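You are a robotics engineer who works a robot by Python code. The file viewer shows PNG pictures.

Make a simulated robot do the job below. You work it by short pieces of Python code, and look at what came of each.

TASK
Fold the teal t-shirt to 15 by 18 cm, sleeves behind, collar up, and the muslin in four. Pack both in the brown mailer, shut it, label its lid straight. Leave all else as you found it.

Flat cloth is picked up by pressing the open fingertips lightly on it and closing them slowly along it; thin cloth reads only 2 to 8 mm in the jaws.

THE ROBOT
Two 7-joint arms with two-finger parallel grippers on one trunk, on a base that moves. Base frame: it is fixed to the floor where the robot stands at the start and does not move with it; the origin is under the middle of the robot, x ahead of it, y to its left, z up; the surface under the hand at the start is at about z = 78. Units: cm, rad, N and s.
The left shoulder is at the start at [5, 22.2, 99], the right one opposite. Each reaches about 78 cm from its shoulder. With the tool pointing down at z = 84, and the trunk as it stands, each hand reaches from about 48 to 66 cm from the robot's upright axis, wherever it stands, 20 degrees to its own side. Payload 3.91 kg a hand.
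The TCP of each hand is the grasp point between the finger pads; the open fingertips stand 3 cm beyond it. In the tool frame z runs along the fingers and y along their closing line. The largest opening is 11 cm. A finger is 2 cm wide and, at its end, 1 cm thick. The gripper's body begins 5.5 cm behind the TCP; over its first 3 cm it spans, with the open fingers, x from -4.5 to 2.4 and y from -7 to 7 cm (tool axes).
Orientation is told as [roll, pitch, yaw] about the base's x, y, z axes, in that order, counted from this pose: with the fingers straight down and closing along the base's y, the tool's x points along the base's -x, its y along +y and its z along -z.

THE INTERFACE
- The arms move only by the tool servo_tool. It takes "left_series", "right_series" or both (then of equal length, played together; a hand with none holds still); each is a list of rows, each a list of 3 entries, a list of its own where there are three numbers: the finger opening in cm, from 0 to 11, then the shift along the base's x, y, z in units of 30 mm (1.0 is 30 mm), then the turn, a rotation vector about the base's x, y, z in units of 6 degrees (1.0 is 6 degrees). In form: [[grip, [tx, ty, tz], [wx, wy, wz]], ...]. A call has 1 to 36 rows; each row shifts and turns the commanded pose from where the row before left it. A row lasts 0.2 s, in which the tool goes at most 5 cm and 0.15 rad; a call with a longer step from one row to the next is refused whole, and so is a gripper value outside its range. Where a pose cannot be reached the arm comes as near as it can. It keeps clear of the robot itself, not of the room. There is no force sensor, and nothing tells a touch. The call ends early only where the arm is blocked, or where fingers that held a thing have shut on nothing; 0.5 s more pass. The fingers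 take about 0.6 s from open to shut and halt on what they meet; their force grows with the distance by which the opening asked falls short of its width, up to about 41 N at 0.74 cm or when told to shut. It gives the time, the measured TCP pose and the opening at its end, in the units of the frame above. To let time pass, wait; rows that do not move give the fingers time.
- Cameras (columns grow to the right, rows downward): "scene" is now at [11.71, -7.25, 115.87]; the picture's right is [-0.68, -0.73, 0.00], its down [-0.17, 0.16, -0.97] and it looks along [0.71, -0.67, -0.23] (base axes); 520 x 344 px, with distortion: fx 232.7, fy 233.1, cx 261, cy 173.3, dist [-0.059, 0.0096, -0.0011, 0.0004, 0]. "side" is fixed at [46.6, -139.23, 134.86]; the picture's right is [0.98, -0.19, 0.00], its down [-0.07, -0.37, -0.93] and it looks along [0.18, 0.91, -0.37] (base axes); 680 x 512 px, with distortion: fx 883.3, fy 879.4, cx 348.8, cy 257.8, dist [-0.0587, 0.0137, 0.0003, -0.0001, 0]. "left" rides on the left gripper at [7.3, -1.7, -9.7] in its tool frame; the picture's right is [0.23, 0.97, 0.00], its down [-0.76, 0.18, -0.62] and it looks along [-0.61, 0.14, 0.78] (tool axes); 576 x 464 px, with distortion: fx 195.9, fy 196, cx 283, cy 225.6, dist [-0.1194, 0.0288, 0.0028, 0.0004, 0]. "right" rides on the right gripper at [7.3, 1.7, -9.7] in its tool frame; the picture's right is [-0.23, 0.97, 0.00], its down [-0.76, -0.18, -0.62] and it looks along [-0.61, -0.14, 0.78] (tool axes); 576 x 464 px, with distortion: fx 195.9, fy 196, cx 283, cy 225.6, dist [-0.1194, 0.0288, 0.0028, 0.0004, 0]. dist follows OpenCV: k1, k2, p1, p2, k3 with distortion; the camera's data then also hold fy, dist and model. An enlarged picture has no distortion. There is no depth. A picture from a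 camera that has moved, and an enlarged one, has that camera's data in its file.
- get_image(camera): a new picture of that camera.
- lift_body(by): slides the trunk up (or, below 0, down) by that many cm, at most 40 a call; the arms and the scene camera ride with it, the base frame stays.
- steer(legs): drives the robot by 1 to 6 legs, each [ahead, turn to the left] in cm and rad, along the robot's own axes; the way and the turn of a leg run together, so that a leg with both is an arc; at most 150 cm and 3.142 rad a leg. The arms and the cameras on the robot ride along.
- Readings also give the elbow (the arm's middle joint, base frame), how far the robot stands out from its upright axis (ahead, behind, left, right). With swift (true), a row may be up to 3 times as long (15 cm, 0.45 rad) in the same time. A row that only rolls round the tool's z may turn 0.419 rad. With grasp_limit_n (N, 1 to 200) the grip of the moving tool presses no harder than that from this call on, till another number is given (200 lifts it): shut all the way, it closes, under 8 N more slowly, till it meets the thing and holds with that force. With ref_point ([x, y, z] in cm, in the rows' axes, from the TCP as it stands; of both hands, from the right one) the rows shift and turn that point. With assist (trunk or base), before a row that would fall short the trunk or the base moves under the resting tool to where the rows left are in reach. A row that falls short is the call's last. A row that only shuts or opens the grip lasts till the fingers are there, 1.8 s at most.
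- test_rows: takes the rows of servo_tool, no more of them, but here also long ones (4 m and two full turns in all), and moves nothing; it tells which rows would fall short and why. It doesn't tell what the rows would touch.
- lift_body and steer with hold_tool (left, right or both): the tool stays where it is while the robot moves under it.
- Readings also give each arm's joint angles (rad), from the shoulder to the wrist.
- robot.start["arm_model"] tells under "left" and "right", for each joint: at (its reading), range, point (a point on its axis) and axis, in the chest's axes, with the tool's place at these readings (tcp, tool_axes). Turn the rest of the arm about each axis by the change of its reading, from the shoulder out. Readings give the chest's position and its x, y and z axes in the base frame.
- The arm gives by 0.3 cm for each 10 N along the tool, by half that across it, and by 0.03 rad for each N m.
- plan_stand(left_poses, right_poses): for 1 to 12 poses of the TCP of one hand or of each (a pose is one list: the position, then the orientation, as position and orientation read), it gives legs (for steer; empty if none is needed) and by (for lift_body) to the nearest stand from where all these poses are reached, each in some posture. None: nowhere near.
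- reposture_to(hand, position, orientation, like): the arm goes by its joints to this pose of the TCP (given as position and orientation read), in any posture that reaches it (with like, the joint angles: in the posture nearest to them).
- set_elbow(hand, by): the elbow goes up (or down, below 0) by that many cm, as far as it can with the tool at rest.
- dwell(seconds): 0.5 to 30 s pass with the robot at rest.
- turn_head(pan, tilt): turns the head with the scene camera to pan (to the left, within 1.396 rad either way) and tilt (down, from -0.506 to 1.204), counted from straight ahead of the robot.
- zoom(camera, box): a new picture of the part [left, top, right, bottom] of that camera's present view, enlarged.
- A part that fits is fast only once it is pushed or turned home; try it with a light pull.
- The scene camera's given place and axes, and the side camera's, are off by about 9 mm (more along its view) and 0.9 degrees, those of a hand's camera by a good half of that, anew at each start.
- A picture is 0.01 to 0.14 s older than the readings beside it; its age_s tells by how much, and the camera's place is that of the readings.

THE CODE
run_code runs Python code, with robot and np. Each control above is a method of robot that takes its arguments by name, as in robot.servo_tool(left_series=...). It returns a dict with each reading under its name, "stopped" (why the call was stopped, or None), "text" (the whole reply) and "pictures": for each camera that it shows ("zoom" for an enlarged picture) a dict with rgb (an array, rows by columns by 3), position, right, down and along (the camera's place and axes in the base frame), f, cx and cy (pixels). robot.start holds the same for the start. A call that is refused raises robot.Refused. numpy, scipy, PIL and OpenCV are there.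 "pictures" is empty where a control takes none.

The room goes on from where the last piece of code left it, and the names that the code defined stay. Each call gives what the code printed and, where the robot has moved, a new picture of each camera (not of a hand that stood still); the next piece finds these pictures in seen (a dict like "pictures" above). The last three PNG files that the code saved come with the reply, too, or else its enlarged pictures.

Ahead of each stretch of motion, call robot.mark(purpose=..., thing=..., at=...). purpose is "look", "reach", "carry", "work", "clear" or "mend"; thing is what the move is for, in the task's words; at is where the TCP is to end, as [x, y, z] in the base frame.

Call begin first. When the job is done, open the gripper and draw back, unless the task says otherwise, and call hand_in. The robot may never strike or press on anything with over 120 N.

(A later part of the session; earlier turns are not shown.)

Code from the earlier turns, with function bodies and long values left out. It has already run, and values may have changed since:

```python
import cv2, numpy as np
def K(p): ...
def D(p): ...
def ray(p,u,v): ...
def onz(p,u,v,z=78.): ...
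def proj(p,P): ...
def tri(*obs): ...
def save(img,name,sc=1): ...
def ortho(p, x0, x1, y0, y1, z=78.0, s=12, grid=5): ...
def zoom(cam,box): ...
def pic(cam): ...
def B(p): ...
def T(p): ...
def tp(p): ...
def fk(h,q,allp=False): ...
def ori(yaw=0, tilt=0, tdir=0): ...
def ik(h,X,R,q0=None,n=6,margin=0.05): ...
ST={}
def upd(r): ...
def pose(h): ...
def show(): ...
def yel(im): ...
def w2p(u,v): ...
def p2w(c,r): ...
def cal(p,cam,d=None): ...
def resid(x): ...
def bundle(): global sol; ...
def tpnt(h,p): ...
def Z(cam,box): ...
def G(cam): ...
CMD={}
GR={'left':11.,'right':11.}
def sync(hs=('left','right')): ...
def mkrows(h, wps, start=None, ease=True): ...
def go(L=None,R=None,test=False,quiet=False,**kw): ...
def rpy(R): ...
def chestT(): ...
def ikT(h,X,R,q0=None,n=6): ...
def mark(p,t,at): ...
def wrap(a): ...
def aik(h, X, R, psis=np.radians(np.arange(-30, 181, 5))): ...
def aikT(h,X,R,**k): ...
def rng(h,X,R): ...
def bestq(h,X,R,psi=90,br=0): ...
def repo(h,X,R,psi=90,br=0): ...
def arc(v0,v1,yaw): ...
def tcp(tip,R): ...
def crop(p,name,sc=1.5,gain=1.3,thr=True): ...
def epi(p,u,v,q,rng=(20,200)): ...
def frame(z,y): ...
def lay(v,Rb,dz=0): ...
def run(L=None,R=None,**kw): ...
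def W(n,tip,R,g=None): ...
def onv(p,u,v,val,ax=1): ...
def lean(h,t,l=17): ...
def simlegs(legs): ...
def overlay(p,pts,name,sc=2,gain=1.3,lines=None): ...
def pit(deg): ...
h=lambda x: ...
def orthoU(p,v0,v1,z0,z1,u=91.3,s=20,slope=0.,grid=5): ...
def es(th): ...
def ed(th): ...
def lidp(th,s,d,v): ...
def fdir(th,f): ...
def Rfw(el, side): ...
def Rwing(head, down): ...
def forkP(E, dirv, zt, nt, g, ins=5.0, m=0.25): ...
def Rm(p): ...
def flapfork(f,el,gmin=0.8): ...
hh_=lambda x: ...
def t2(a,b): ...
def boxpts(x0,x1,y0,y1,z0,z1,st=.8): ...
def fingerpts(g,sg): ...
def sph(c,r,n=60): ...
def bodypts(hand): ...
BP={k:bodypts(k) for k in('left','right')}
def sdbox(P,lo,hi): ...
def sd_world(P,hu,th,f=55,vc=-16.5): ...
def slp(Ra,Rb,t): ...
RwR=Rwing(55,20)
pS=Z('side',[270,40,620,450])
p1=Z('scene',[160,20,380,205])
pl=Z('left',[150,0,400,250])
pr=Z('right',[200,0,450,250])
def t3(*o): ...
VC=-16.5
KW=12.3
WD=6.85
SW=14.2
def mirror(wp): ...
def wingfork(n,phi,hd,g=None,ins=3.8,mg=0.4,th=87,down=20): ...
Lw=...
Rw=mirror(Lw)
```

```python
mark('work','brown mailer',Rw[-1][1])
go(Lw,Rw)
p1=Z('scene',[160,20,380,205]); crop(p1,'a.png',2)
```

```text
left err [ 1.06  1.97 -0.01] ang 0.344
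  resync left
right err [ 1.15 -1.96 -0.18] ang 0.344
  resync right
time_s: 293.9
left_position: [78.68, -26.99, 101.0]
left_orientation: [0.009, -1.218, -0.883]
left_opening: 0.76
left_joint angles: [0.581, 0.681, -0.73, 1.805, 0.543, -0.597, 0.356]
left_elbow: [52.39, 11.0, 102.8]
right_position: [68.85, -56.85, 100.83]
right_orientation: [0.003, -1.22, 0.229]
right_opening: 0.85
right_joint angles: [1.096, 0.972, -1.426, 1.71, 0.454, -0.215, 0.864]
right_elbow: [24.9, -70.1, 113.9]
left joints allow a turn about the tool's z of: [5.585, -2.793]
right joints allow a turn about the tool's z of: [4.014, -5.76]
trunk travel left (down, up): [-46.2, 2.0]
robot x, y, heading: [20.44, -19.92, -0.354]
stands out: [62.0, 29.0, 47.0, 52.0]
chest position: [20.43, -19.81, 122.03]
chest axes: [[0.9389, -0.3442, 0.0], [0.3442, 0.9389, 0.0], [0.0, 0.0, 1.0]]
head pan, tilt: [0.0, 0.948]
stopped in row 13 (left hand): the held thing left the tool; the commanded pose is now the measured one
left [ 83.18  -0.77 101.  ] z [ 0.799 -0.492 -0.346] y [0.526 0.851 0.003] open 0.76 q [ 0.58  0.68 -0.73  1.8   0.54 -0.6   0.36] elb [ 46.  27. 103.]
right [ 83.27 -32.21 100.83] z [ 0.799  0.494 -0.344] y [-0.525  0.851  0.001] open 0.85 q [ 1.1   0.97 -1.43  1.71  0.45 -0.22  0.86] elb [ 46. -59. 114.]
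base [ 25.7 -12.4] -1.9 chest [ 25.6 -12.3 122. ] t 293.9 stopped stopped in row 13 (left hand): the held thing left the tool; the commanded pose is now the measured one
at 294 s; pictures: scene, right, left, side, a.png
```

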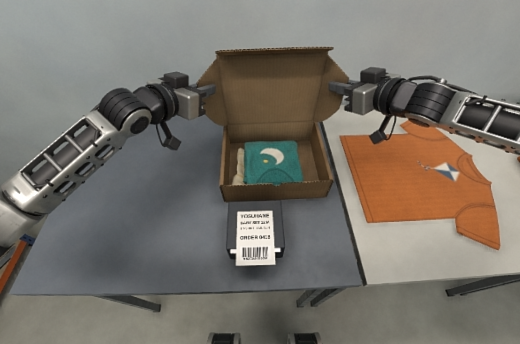

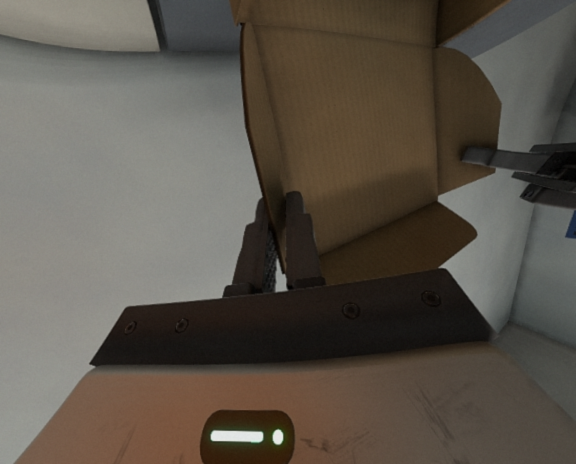

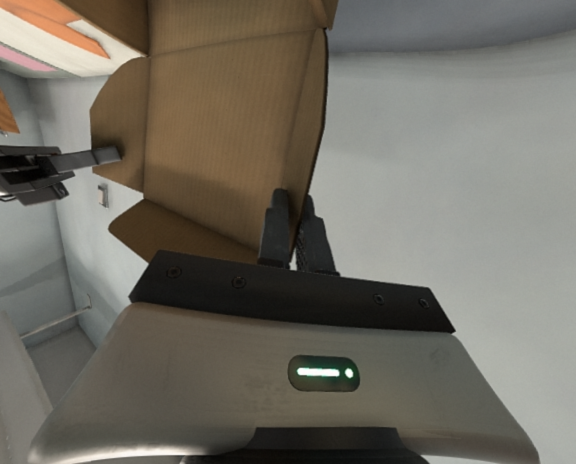

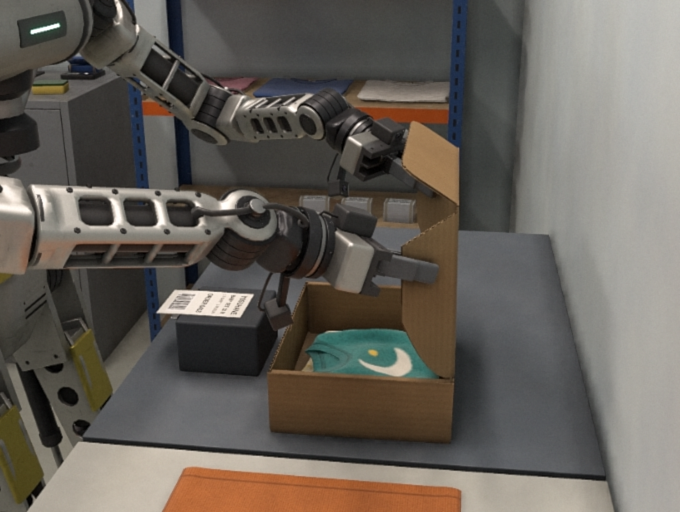

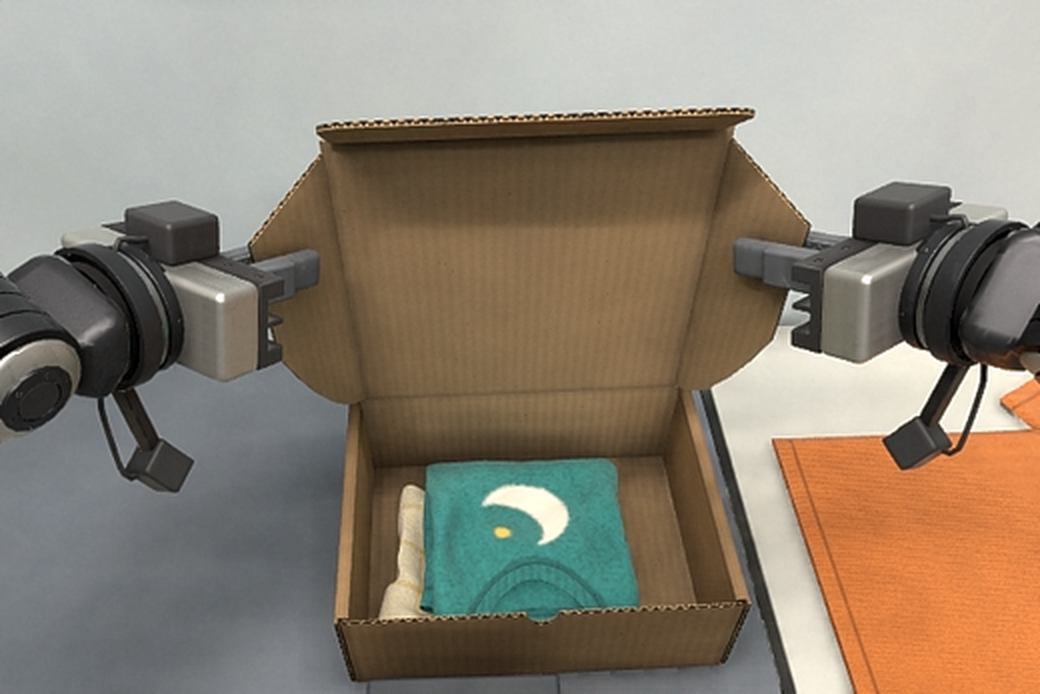

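```python
pS=Z('side',[260,110,520,450]); crop(pS,'c.png',2)
pl=Z('left',[60,0,360,280]); pr=Z('right',[220,0,520,280]); crop(pl,'a.png',2,1.5); crop(pr,'b.png',2,1.8)
print([onz(p1,hh_(x),hh_(y),85.9).round(2) for x,y in[(750,602),(335,621)]])
```

```text
[array([ 67.58, -30.44,  85.9 ]), array([67.07, -3.53, 85.9 ])]
at 294 s; pictures: c.png, a.png, b.png
```

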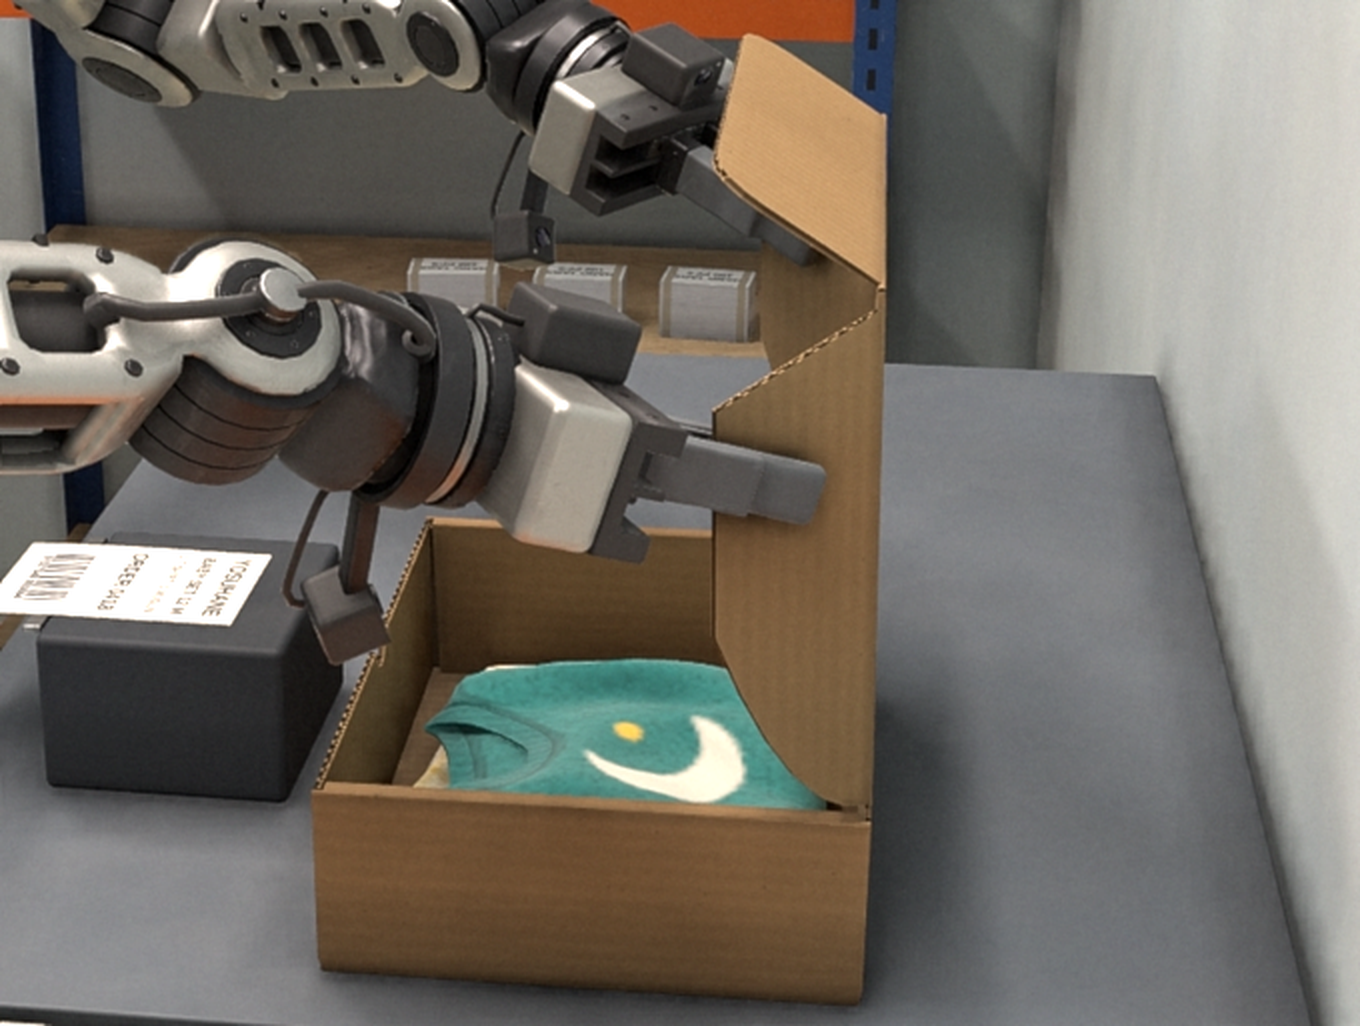

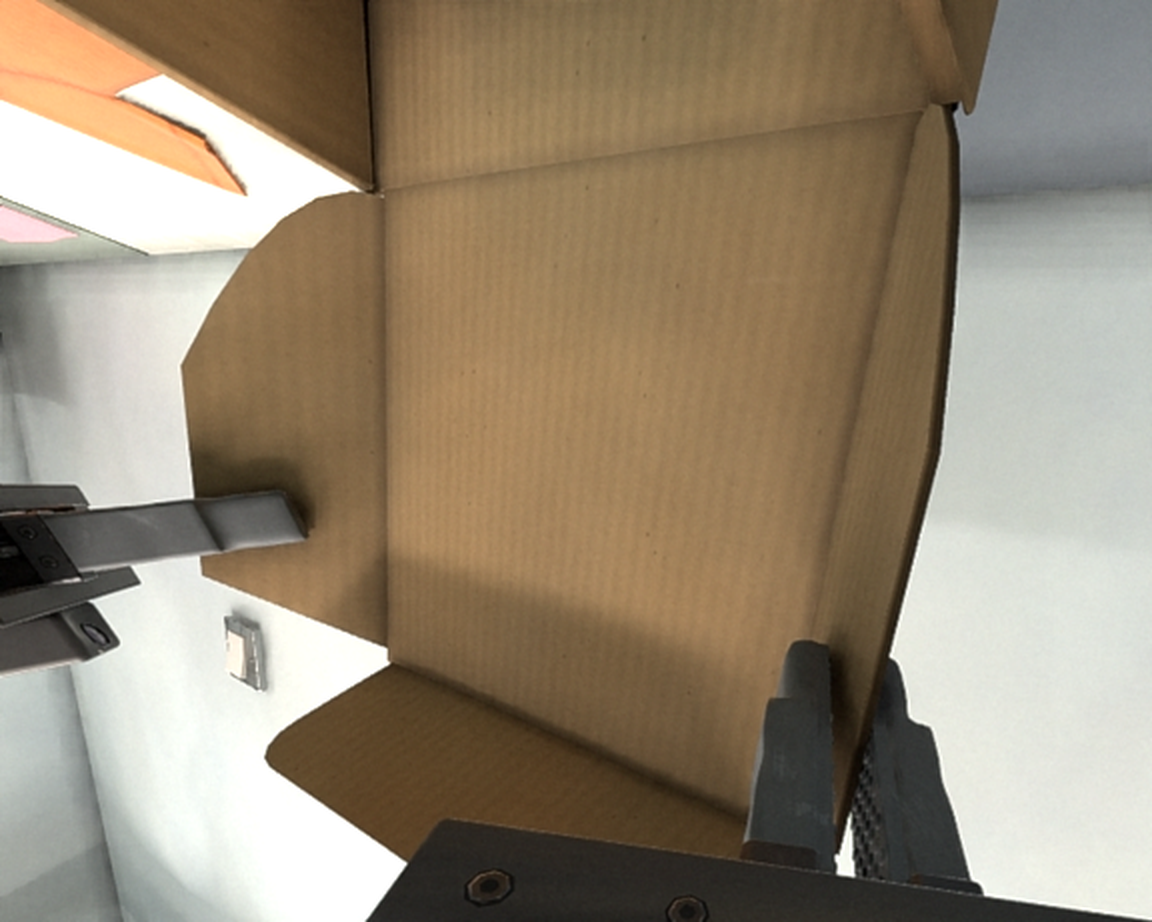

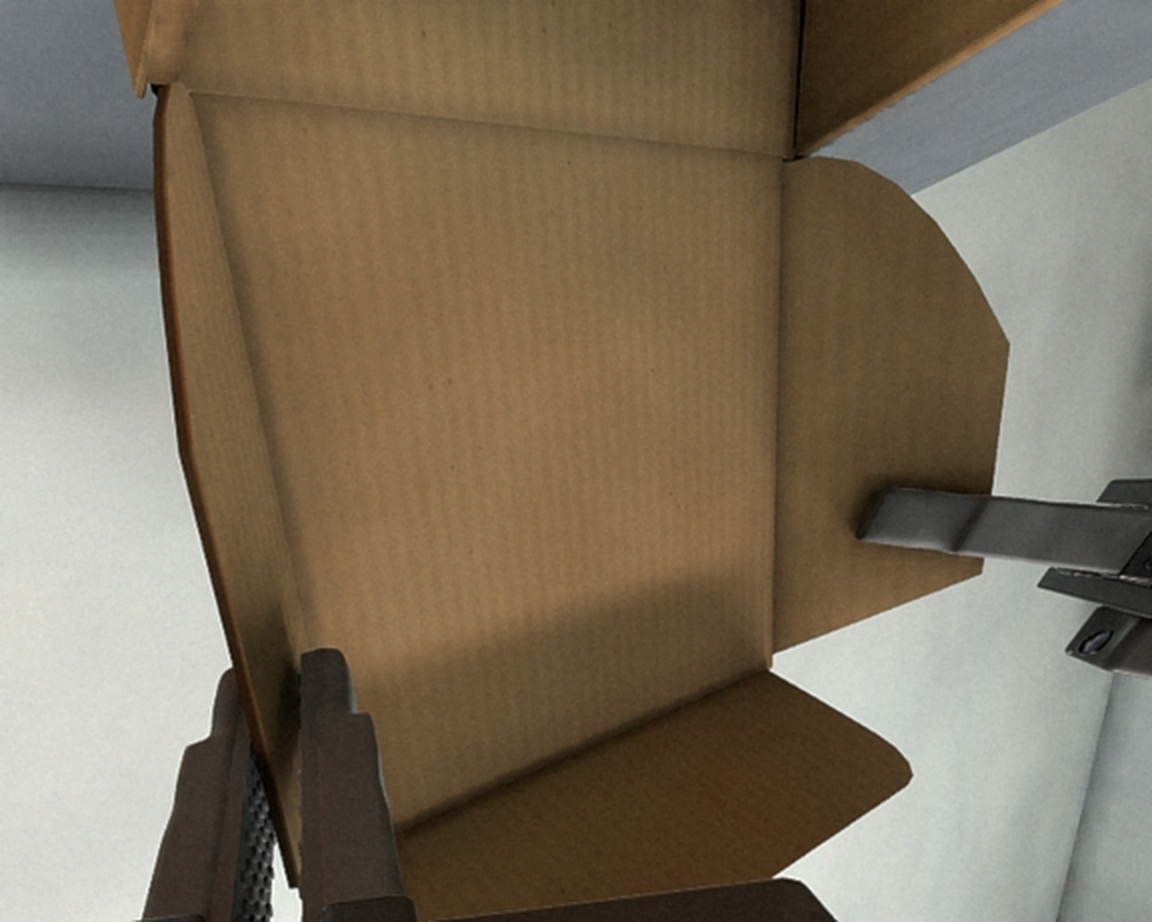

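```python
print('hinge L',t3((pl,922,112),(pr,783,160)),'hinge R',t3((pl,383,195),(pr,192,94)))
print('L wing corner',t3((pr,982,572),(p1,248,248)),'R wing corner',t3((pl,202,574),(pS,715,412),(p1,811,228)))
print('crease top R',t3((pl,390,660),(pS,882,290)),'crease top L',t3((pr,772,667),(pS,885,116)))
print('BR',onv(pS,hh_(870),hh_(820),-30.1).round(2),'FR',onv(pS,hh_(313),hh_(791),-30.4).round(2),'FL',onv(pS,hh_(427),hh_(519),-3.5).round(2))
print('L low',t3((pr,1009,344),(pl,938,460)),'R low',t3((pl,182,366),(pS,714,636)))
```

```text
hinge L (array([88.15, -4.43, 86.11]), [0.06, 0.06]) hinge R (array([ 88.52, -28.75,  86.29]), [0.05, 0.05])
L wing corner (array([8.2400e+01, 1.0000e-02, 1.0293e+02]), [0.21, 0.21]) R wing corner (array([ 82.73, -32.95, 103.08]), [0.28, 0.1, 0.18])
crease top R (array([ 88.1 , -28.25, 106.19]), [0.11, 0.11]) crease top L (array([ 87.74,  -4.47, 106.28]), [0.03, 0.03])
BR [ 88.52 -30.1   85.99] FR [ 67.43 -30.4   85.9 ] FL [66.98 -3.5  85.76]
L low (array([ 8.276e+01, -4.000e-02,  9.480e+01]), [0.11, 0.11]) R low (array([ 82.97, -33.18,  94.78]), [0.21, 0.21])
at 294 s; pictures: none, as the robot has not moved
```

```python
HU,HZ=88.3,85.9; VC=-16.6; KW=12.2; SL=20.4
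def wingpush(n,phi,hd,g,th,s=14.9,d=3.0,down=20):
    f=np.radians(phi); Q=lidp(th,s,d*np.sin(f)+.15*np.cos(f),VC+KW+d*np.cos(f)+.15*np.sin(f))
    a=np.radians(hd); zh=np.array([np.cos(a),np.sin(a),0]); nn=np.array([-np.sin(a),np.cos(a),0])
    return W(n,Q-.25*zh-[0,0,.75]-g/2*nn,Rwing(hd,down),g)
WP=np.array([(0.3,0),(0.3,1.2),(1.4,2.3),(3.5,4.2),(6.5,5.8),(9,6.85),(17.3,6.85),(19.9,0)],np.float32)
def clear_left(X,R,g,th,phi,f=55):
    out={}
    for nm,P in(('inner',fingerpts(g,-1)),('body',BP['left'])):
        P=X+P@R.T; Q=P-[HU,VC+KW,HZ]; s_=Q@es(th); d_=Q@ed(th); v_=Q[:,1]; ph=np.radians(phi)
        a_=d_*np.sin(ph)+v_*np.cos(ph); b_=d_*np.cos(ph)-v_*np.sin(ph)
        ip=np.array([max(0,-cv2.pointPolygonTest(WP,(float(x),float(y)),True)) for x,y in zip(s_,a_)])
        dw=np.hypot(ip,b_).min()
        Q2=P-[HU,VC,HZ]-SL*es(th); d3=sdbox(np.c_[Q2@fdir(th,f),Q2[:,1],Q2@fdir(th,f+90)],[0,-11.8,-.2],[7.2,11.8,.2]).min()
        d1=sdbox(P,[HU-20.9,VC-13.5,70],[HU+.2,VC+13.5,85.9]).min(); d4=sdbox(P,[48.8,-17.8,70],[63,-6,85.8]).min()
        out[nm]=np.round([dw,d3,d1,d4,P[:,2].min()-78],1)
    return out
for phi,hd,g,th in[(85,-15,3,87),(95,-35,5.5,82),(100,-55,6,74),(100,-65,6,64),(100,-65,6,55),(100,-65,6,45),(100,-65,6,35),(100,-65,6,27),(100,-70,6,25)]:
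    w_=wingpush(1,phi,hd,g,th); print(phi,hd,th,w_[1].round(1),clear_left(w_[1],w_[2],g,th,phi),rng('left',w_[1],w_[2]),rng('right',*mirror([w_])[0][1:3]))
```

```text
85 -15 87 [ 81.2  -4.6 100.9] {'inner': array([ 2.2,  6.2, 13. , 20. , 20.9]), 'body': array([ 4.1,  5.1,  8.2,  9.8, 16.1])} [(-15, 140, 32), None] [(-20, 130, 31), None]
95 -35 82 [ 79.2  -5.  100.5] {'inner': array([ 2.7,  7.2, 12.7, 18.1, 20.6]), 'body': array([ 4.9,  4.8,  8.5, 10.7, 15.7])} [(-20, 130, 31), (-20, 130, 17)] [(-30, 125, 32), (-30, 125, 24)]
100 -55 74 [77.2 -4.  99.7] {'inner': array([ 2. ,  6.5, 11.8, 16.4, 19.7]), 'body': array([ 6.3,  4.7, 10.2, 13.3, 14.9])} [(-25, 120, 30), (-25, 125, 30)] [(-30, 120, 29), (-30, 120, 31)]
100 -65 64 [75.1 -3.3 98.3] {'inner': array([ 1.6,  5.4, 10.4, 14. , 18.3]), 'body': array([ 6.9,  4.7, 10.9, 13.5, 13.5])} [(-30, 125, 30), (-30, 125, 32)] [(-30, 120, 28), (-30, 120, 31)]
100 -65 55 [73.3 -3.3 96.7] {'inner': array([ 1.6,  4.2,  8.8, 11.7, 16.7]), 'body': array([ 6.7,  4.3, 10. , 11.8, 11.9])} [(-30, 120, 29), (-30, 125, 32)] [(-30, 120, 27), (-30, 120, 31)]
100 -65 45 [71.7 -3.3 94.6] {'inner': array([ 1.7,  2.7,  6.8,  9.1, 14.7]), 'body': array([6.4, 3.7, 9.2, 9.9, 9.9])} [(-30, 110, 28), (-30, 125, 32)] [(-30, 120, 28), (-30, 120, 31)]
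100 -65 35 [70.4 -3.3 92.3] {'inner': array([ 1.9,  1.5,  4.5,  6.5, 12.4]), 'body': array([6.1, 3.5, 7.5, 8. , 7.5])} [(-30, 105, 26), (-30, 125, 32)] [(-30, 120, 28), (-30, 120, 31)]
100 -65 27 [69.7 -3.3 90.3] {'inner': array([ 2.2,  0.7,  2.5,  4.5, 10.4]), 'body': array([5.7, 3.9, 6.3, 6.6, 5.5])} [(-30, 100, 26), (-30, 125, 32)] [(-30, 120, 27), (-30, 120, 31)]
100 -70 25 [69.7 -2.9 89.8] {'inner': array([2.2, 0.8, 2. , 4.2, 9.9]), 'body': array([5.9, 4.8, 6.4, 7.3, 5. ])} [(-30, 115, 28), (-30, 125, 32)] [(-30, 120, 27), (-30, 120, 31)]
at 294 s; pictures: none, as the robot has not moved
```

```python
GR['left']=GR['right']=0.8
Lw=[wingfork(3,75,-15,.9,ins=3.6,th=88.5),wingpush(2,87,-18,3.2,87),wingpush(3,96,-37,5.5,82),wingpush(3,100,-55,6,75),wingpush(2,100,-63,6,67)]
Rw=mirror(Lw)
mark('work','brown mailer',Rw[-1][1])
run(Lw,Rw)
pS=Z('side',[260,110,520,450]); crop(pS,'c.png',1.5)
p1=Z('scene',[160,20,380,205]); crop(p1,'a.png',2)
```

```text
rows 13 max step 1.15 0.111
every row is in reach
left err [-0.    0.06 -0.02] ang 0.005
right err [-0.07  0.06  0.09] ang 0.004
left [75.72 -3.34 98.73] z [ 0.428 -0.838 -0.339] y [ 0.89   0.456 -0.003] open 5.86 q [ 0.77  0.91 -1.08  1.77  1.9  -0.39 -0.88] elb [ 46.  32. 108.]
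right [ 75.65 -29.74  98.84] z [ 0.427  0.837 -0.342] y [-0.892  0.453 -0.004] open 5.98 q [ 1.63  0.95 -2.23  1.66  0.48  0.46  0.87] elb [ 48. -59. 122.]
base [ 25.7 -12.4] -1.9 chest [ 25.6 -12.3 122. ] t 297.0 stopped None
at 297 s; pictures: scene, right, left, side, c.png, a.png
```

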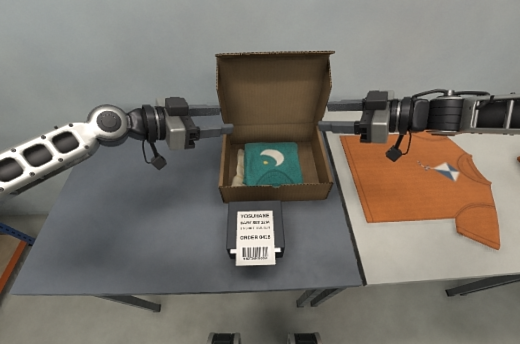

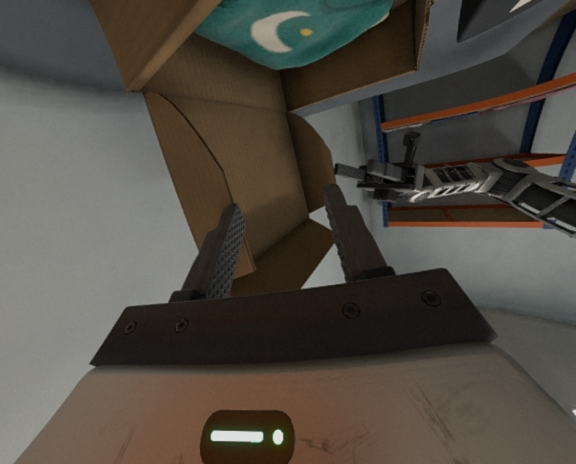

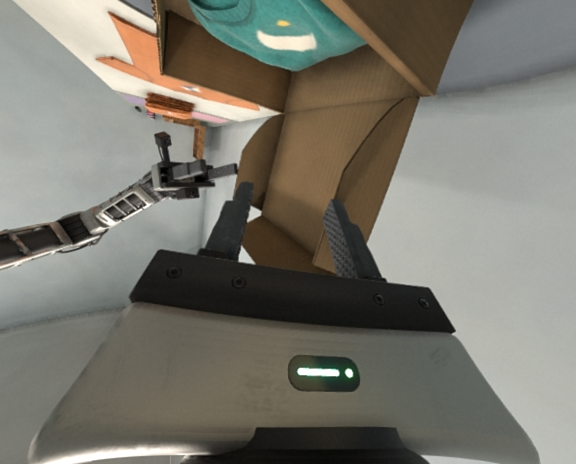

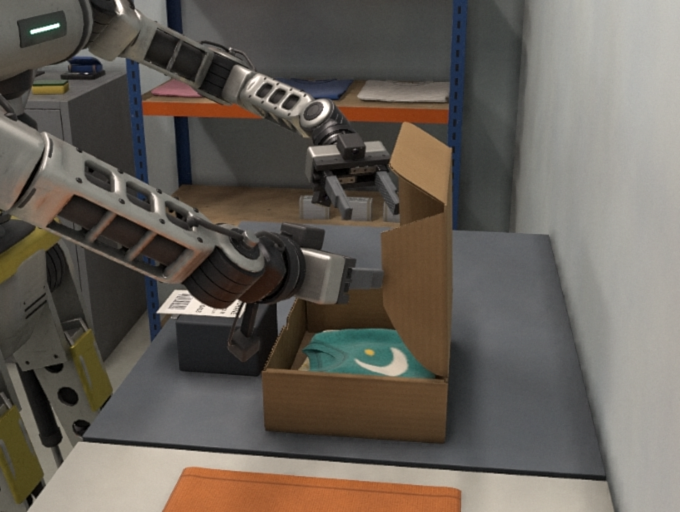

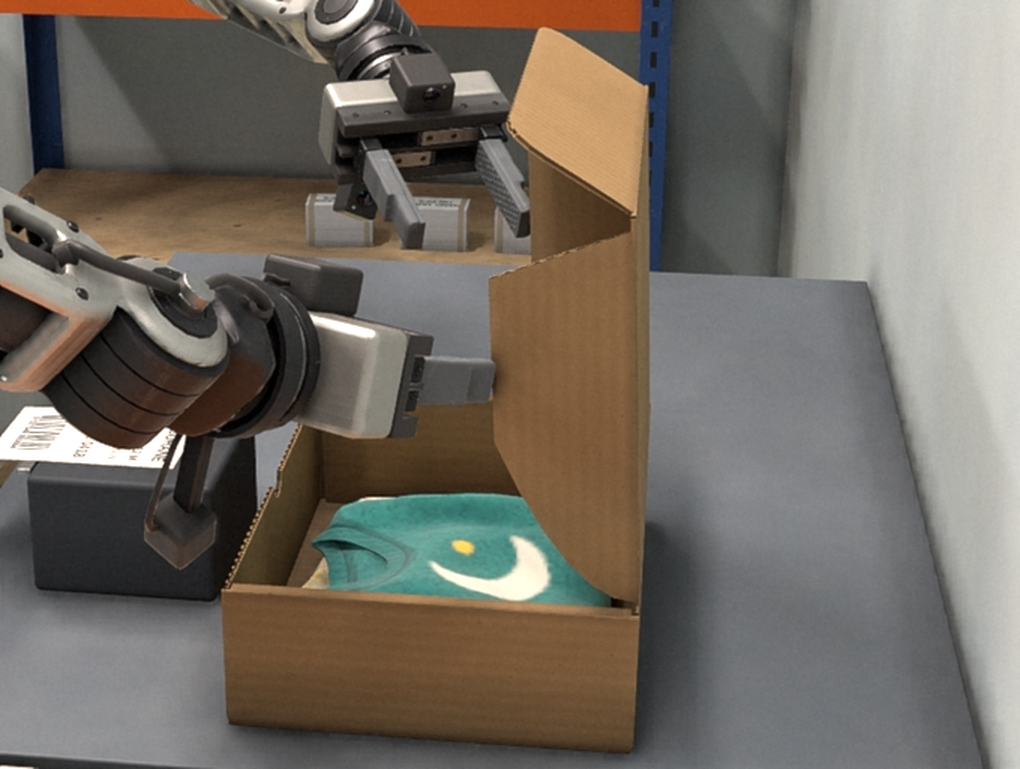

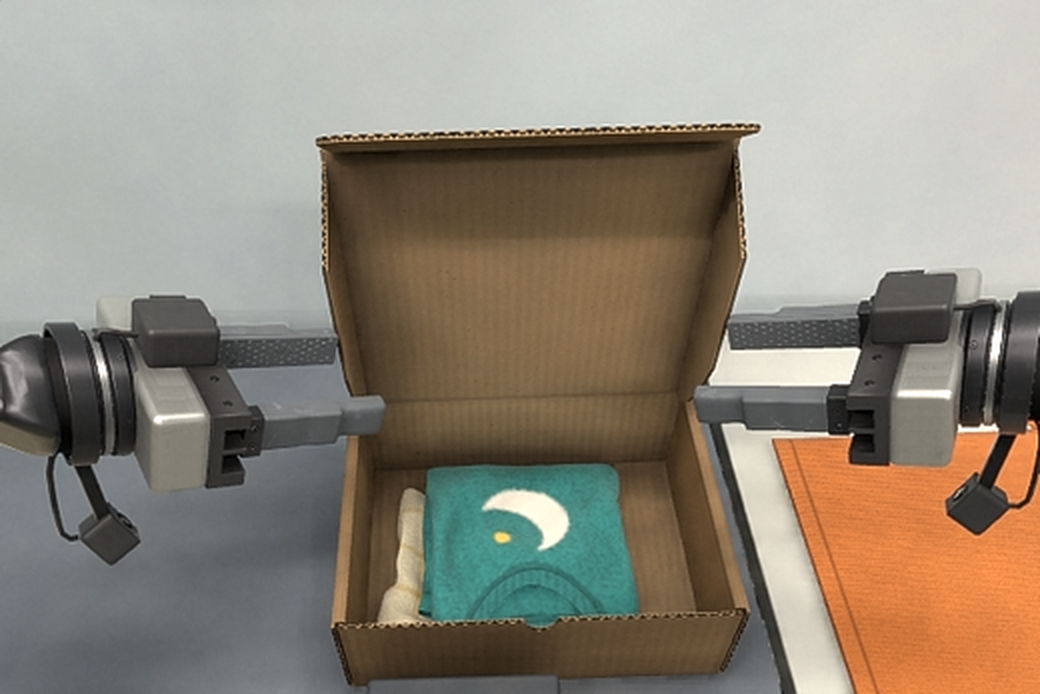

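```python
pa=Z('scene',[200,70,260,130]); pb=Z('scene',[300,70,360,130])
save(np.clip(np.hstack([pa['rgb'],pb['rgb']])*1.4,0,255),'a.png',1.3)
pl=Z('left',[200,70,440,300]); pr=Z('right',[120,70,360,300]); crop(pl,'b.png',1.8,1.5); crop(pr,'c.png',1.8,1.9)
```

```text
at 297 s; pictures: a.png, b.png, c.png
```

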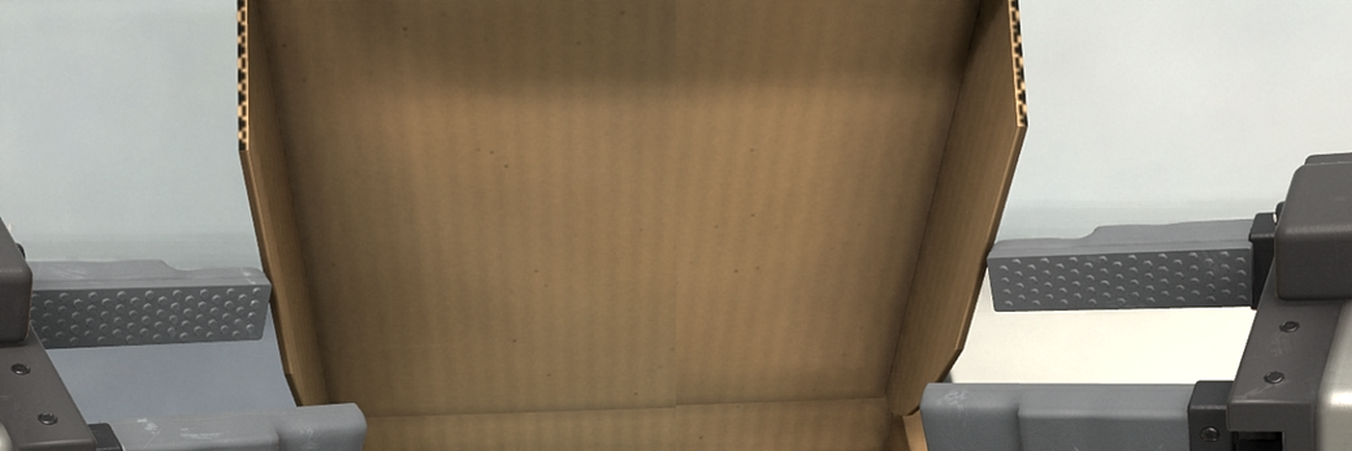

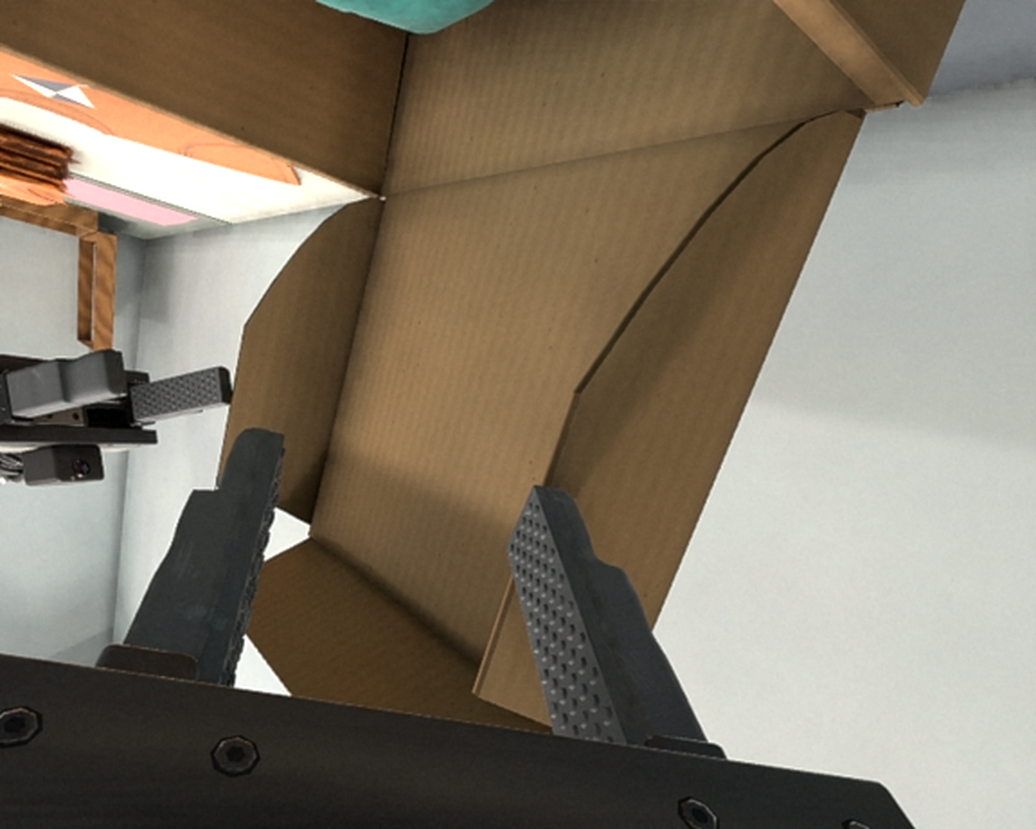

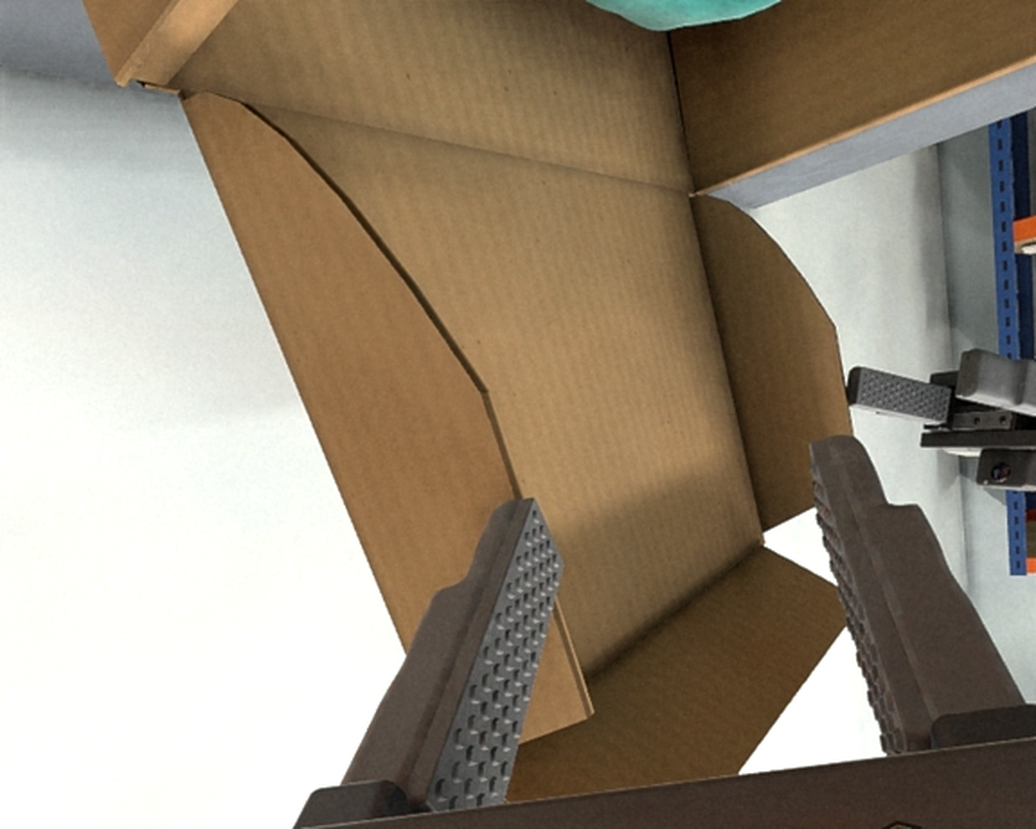

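```python
k=lambda x:(x+.5)/1.8-.5
def t4(a,b): return tri((pl,k(a[0]),k(a[1])),(pr,k(b[0]),k(b[1])))
print('L low',t4((578,392),(836,329)),'R low',t4((245,328),(486,393)))
print('hinge L',t4((850,112),(692,196)),'hinge R',t4((382,199),(195,95)))
print('L top',tri((pl,k(476),k(693)),(p1,hh_(325),hh_(265))),'R top',tri((pr,k(591),k(714)),(p1,hh_(745),hh_(255)),(pS,490/1.5,277/1.5)))
print('crease top R',tri((pl,k(311),k(535)),(pS,634/1.5,215/1.5)),'L',tri((pr,k(764),k(544)),(pS,646/1.5,87/1.5)))
print([onz(p1,hh_(x),hh_(y),85.9).round(2) for x,y in[(749,610),(333,626)]])
for hnd,sg in(('left',1),('right',-1)):
    X,R=pose(hnd); print(hnd,(X+3*R[:,2]+sg*ST[hnd+'_opening']/2*R[:,1]-R[:,0]).round(2))
```

```text
L low (array([80.47, -4.55, 94.55]), [0.09, 0.09]) R low (array([ 80.67, -28.37,  94.58]), [0.01, 0.01])
hinge L (array([87.37, -4.57, 86.26]), [0.09, 0.09]) hinge R (array([ 87.51, -28.55,  86.3 ]), [0.03, 0.03])
L top (array([ 80.21,  -4.63, 102.87]), [0.06, 0.06]) R top (array([ 80.13, -28.54, 102.86]), [0.08, 0.09, 0.02])
crease top R (array([ 86.83, -28.16, 106.06]), [0.04, 0.04]) L (array([ 86.72,  -4.57, 106.27]), [0.06, 0.06])
[array([ 66.96, -30.24,  85.9 ]), array([66.69, -3.41, 85.9 ])]
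left [79.76 -4.82 98.65]
right [ 79.74 -28.28  98.77]
at 297 s; pictures: none, as the robot has not moved
```

```python
HU,HZ=87.6,86.0; VC=-16.5; KW=12.15; TH0=87.7
def Rpinch(th,al=47): # tool along -(s cos al + d sin al), closing along v, camera below
    a=np.radians(al); return frame(-(np.cos(a)*es(th)+np.sin(a)*ed(th)),[0,1,0])
Rp=Rpinch(TH0); print(Rp[:,2],Rp[:,0])
# right hand, written as left and mirrored
def edgepose(n,s,d,hd,down,g,off=.15):
    Q=lidp(TH0,s,d,VC+KW+off); a=np.radians(hd); zh=np.array([np.cos(a),np.sin(a),0]); nn=np.array([-np.sin(a),np.cos(a),0])
    return W(n,Q+np.array([0,1,0])*abs(np.sin(a))*np.sin(np.radians(down))*.8-g/2*nn,Rwing(hd,down),g)
Rw=mirror([edgepose(3,12.4,5.3,-55,22,5,-.3),edgepose(4,13.4,4.2,-28,31,3.5,-.1),edgepose(4,14,3.9,-3,40,2.0,.15)])
tipP=lidp(TH0,14,3.9,VC-KW+.05)
Rw+=[W(3,tipP,Rp,0),W(1,tipP,Rp,0)]
Lw=[wingpush(4,96,-63,6,TH0,s=13.6,d=4.6),wingpush(3,96,-63,6,TH0,s=14,d=4.2)]
for w_ in Rw+Lw: print(w_[1].round(2),w_[3])
print(CMD['left'][0],CMD['right'][0])
for th in(TH0,65,42):
    R_=Rpinch(th); X_=tcp(lidp(th,14,3.9,VC-KW),R_); m_=mirror([(1,X_,R_,.3)])[0]; print(th,X_.round(1),clear_left(m_[1],m_[2],.3,th,90)['body'],rng('right',X_,R_))
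mark('reach','brown mailer',Rw[-1][1])
go(Lw,Rw,test=True)
```

```text
[ 0.75813434 -0.         -0.6520984 ] [-0.6520984   0.         -0.75813434]
[ 78.16 -29.44  99.3 ] 5
[ 79.77 -28.41 100.77] 3.5
[ 80.79 -27.95 101.76] 2.0
[ 80.87 -28.6  101.79] 0
[ 80.87 -28.6  101.79] 0
[78.43 -3.31 99.68] 6
[ 78.81  -3.27 100.1 ] 6
[75.71617007 -3.40062647 98.74737507] [ 75.71617007 -29.79937353  98.74737507]
87.7 [ 80.9 -28.6 101.8] [ 4.1  1.8 13.9 14.6 21.8] [(-15, 140, 32), (60, 140, 17)]
65 [ 75.3 -28.6  98. ] [ 4.1  1.8  5.9  4.9 12.7] [(-15, 135, 31), (20, 80, 13)]
42 [ 71.6 -28.6  92.2] [ 4.1  1.8  2.4 -2.4  2.4] [(-15, 135, 30), (-15, 135, 31)]
rows 15 max step 0.98 0.124
every row is in reach
at 297 s; pictures: scene, side
```

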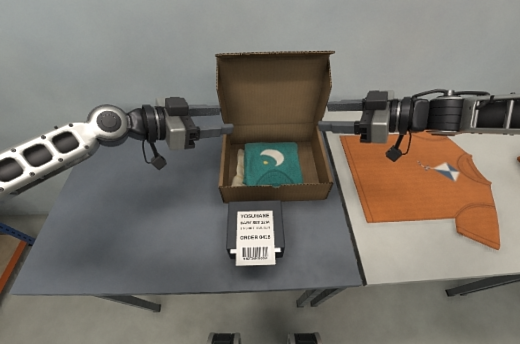

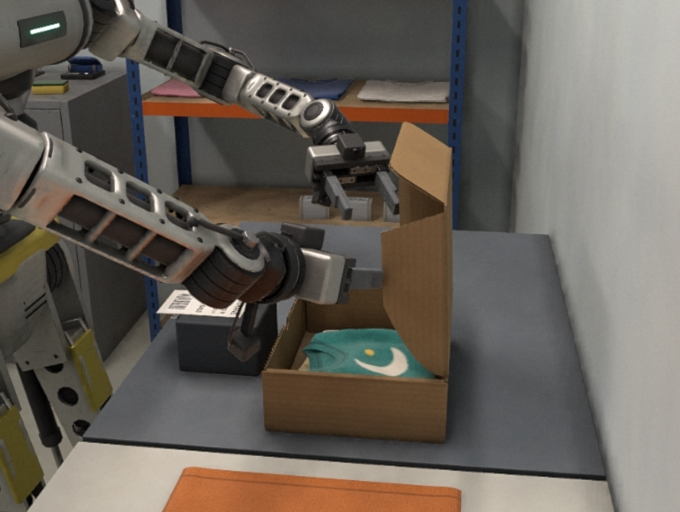

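```python
go(Lw,Rw)
pS=Z('side',[260,110,520,450]); crop(pS,'c.png',1.5)
p1=Z('scene',[160,20,380,205]); crop(p1,'a.png',2)
```

```text
left err [-0.03 -0.09 -0.02] ang 0.003
right err [-0.03  0.11  0.04] ang 0.005
left [ 78.79  -3.35 100.08] z [ 0.426 -0.839 -0.34 ] y [ 0.891  0.453 -0.002] open 5.86 q [ 0.84  0.85 -1.08  1.66  1.96 -0.47 -0.92] elb [ 48.  30. 109.]
right [ 80.84 -28.49 101.83] z [ 0.756 -0.001 -0.655] y [0.003 1.    0.002] open 0.0 q [ 1.34  0.72 -1.54  1.88  0.54 -1.2   1.33] elb [ 52. -54. 117.]
base [ 25.7 -12.4] -1.9 chest [ 25.6 -12.3 122. ] t 300.1 stopped None
at 300 s; pictures: scene, right, left, side, c.png, a.png
```

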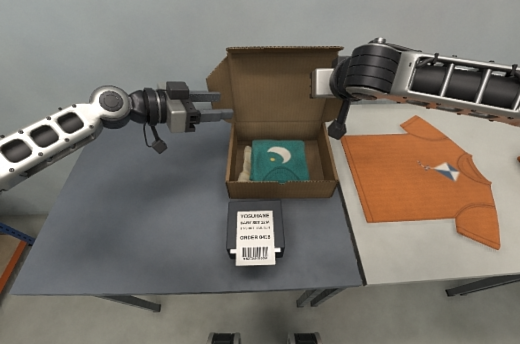

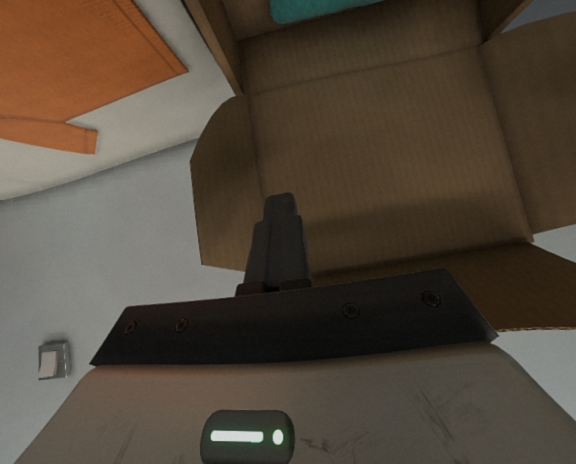

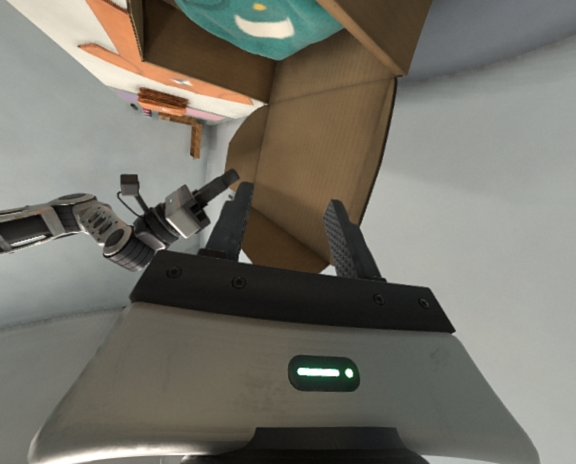

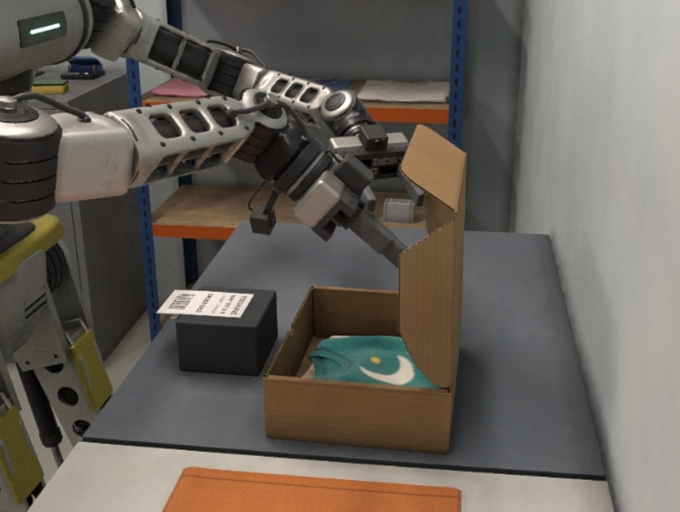

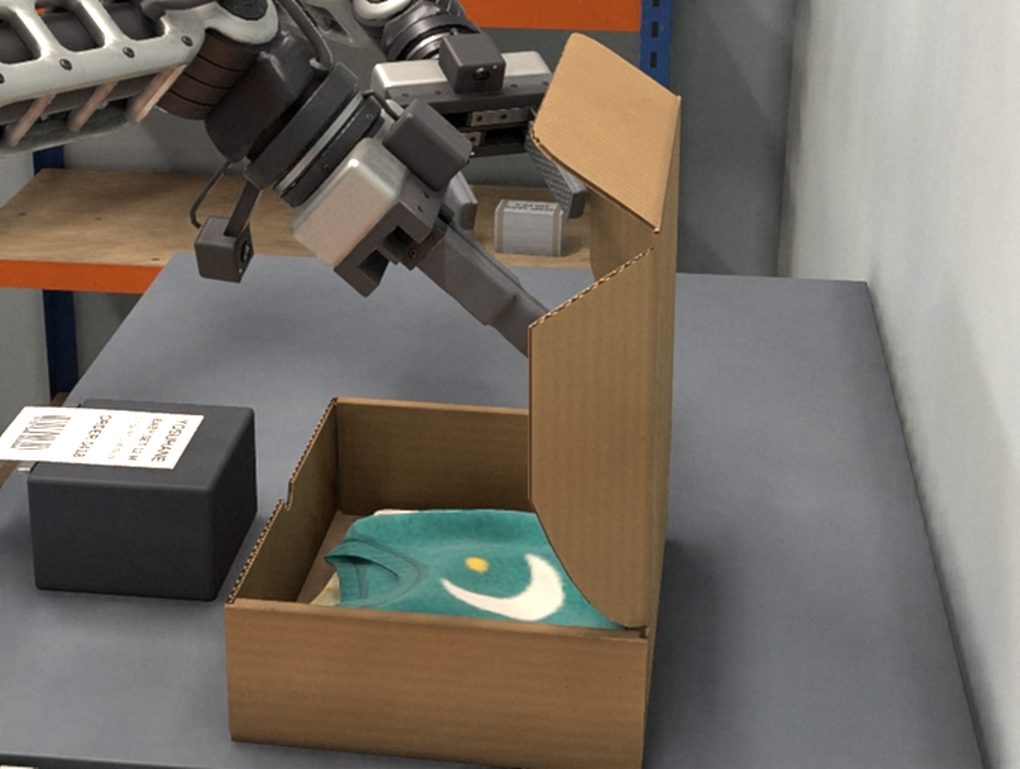

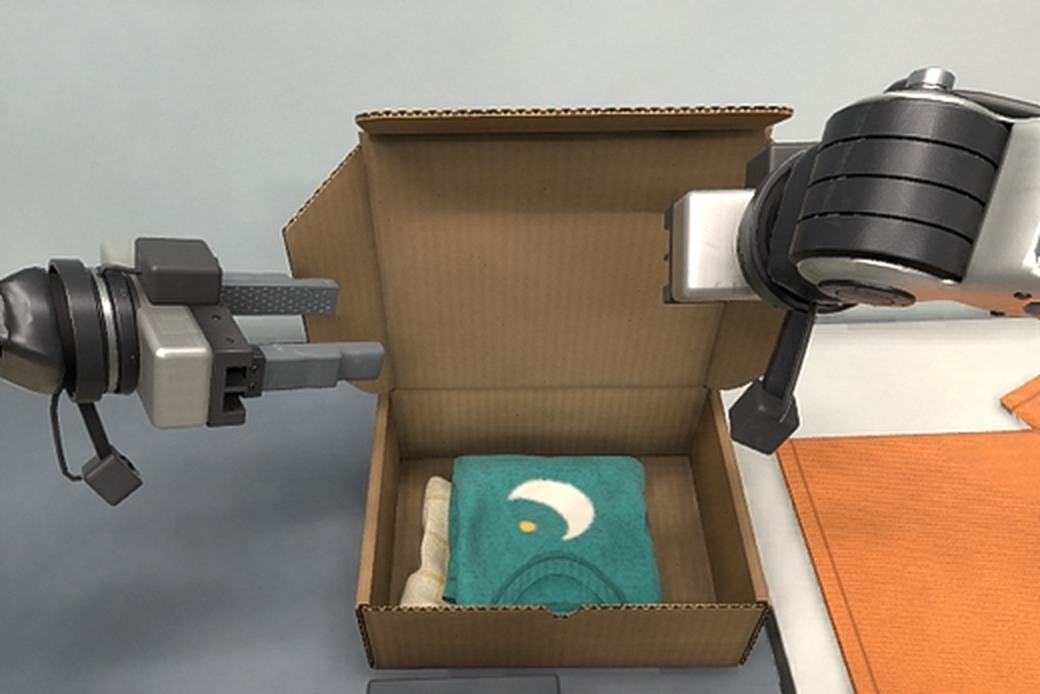

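```python
pl=Z('left',[190,50,440,300]); pr=Z('right',[160,0,576,340]); crop(pl,'b.png',2,1.5); crop(pr,'c.png',2,1.9)
pS=Z('side',[260,110,520,460]); crop(pS,'a.png',2)
```

```text
at 300 s; pictures: b.png, c.png, a.png
```

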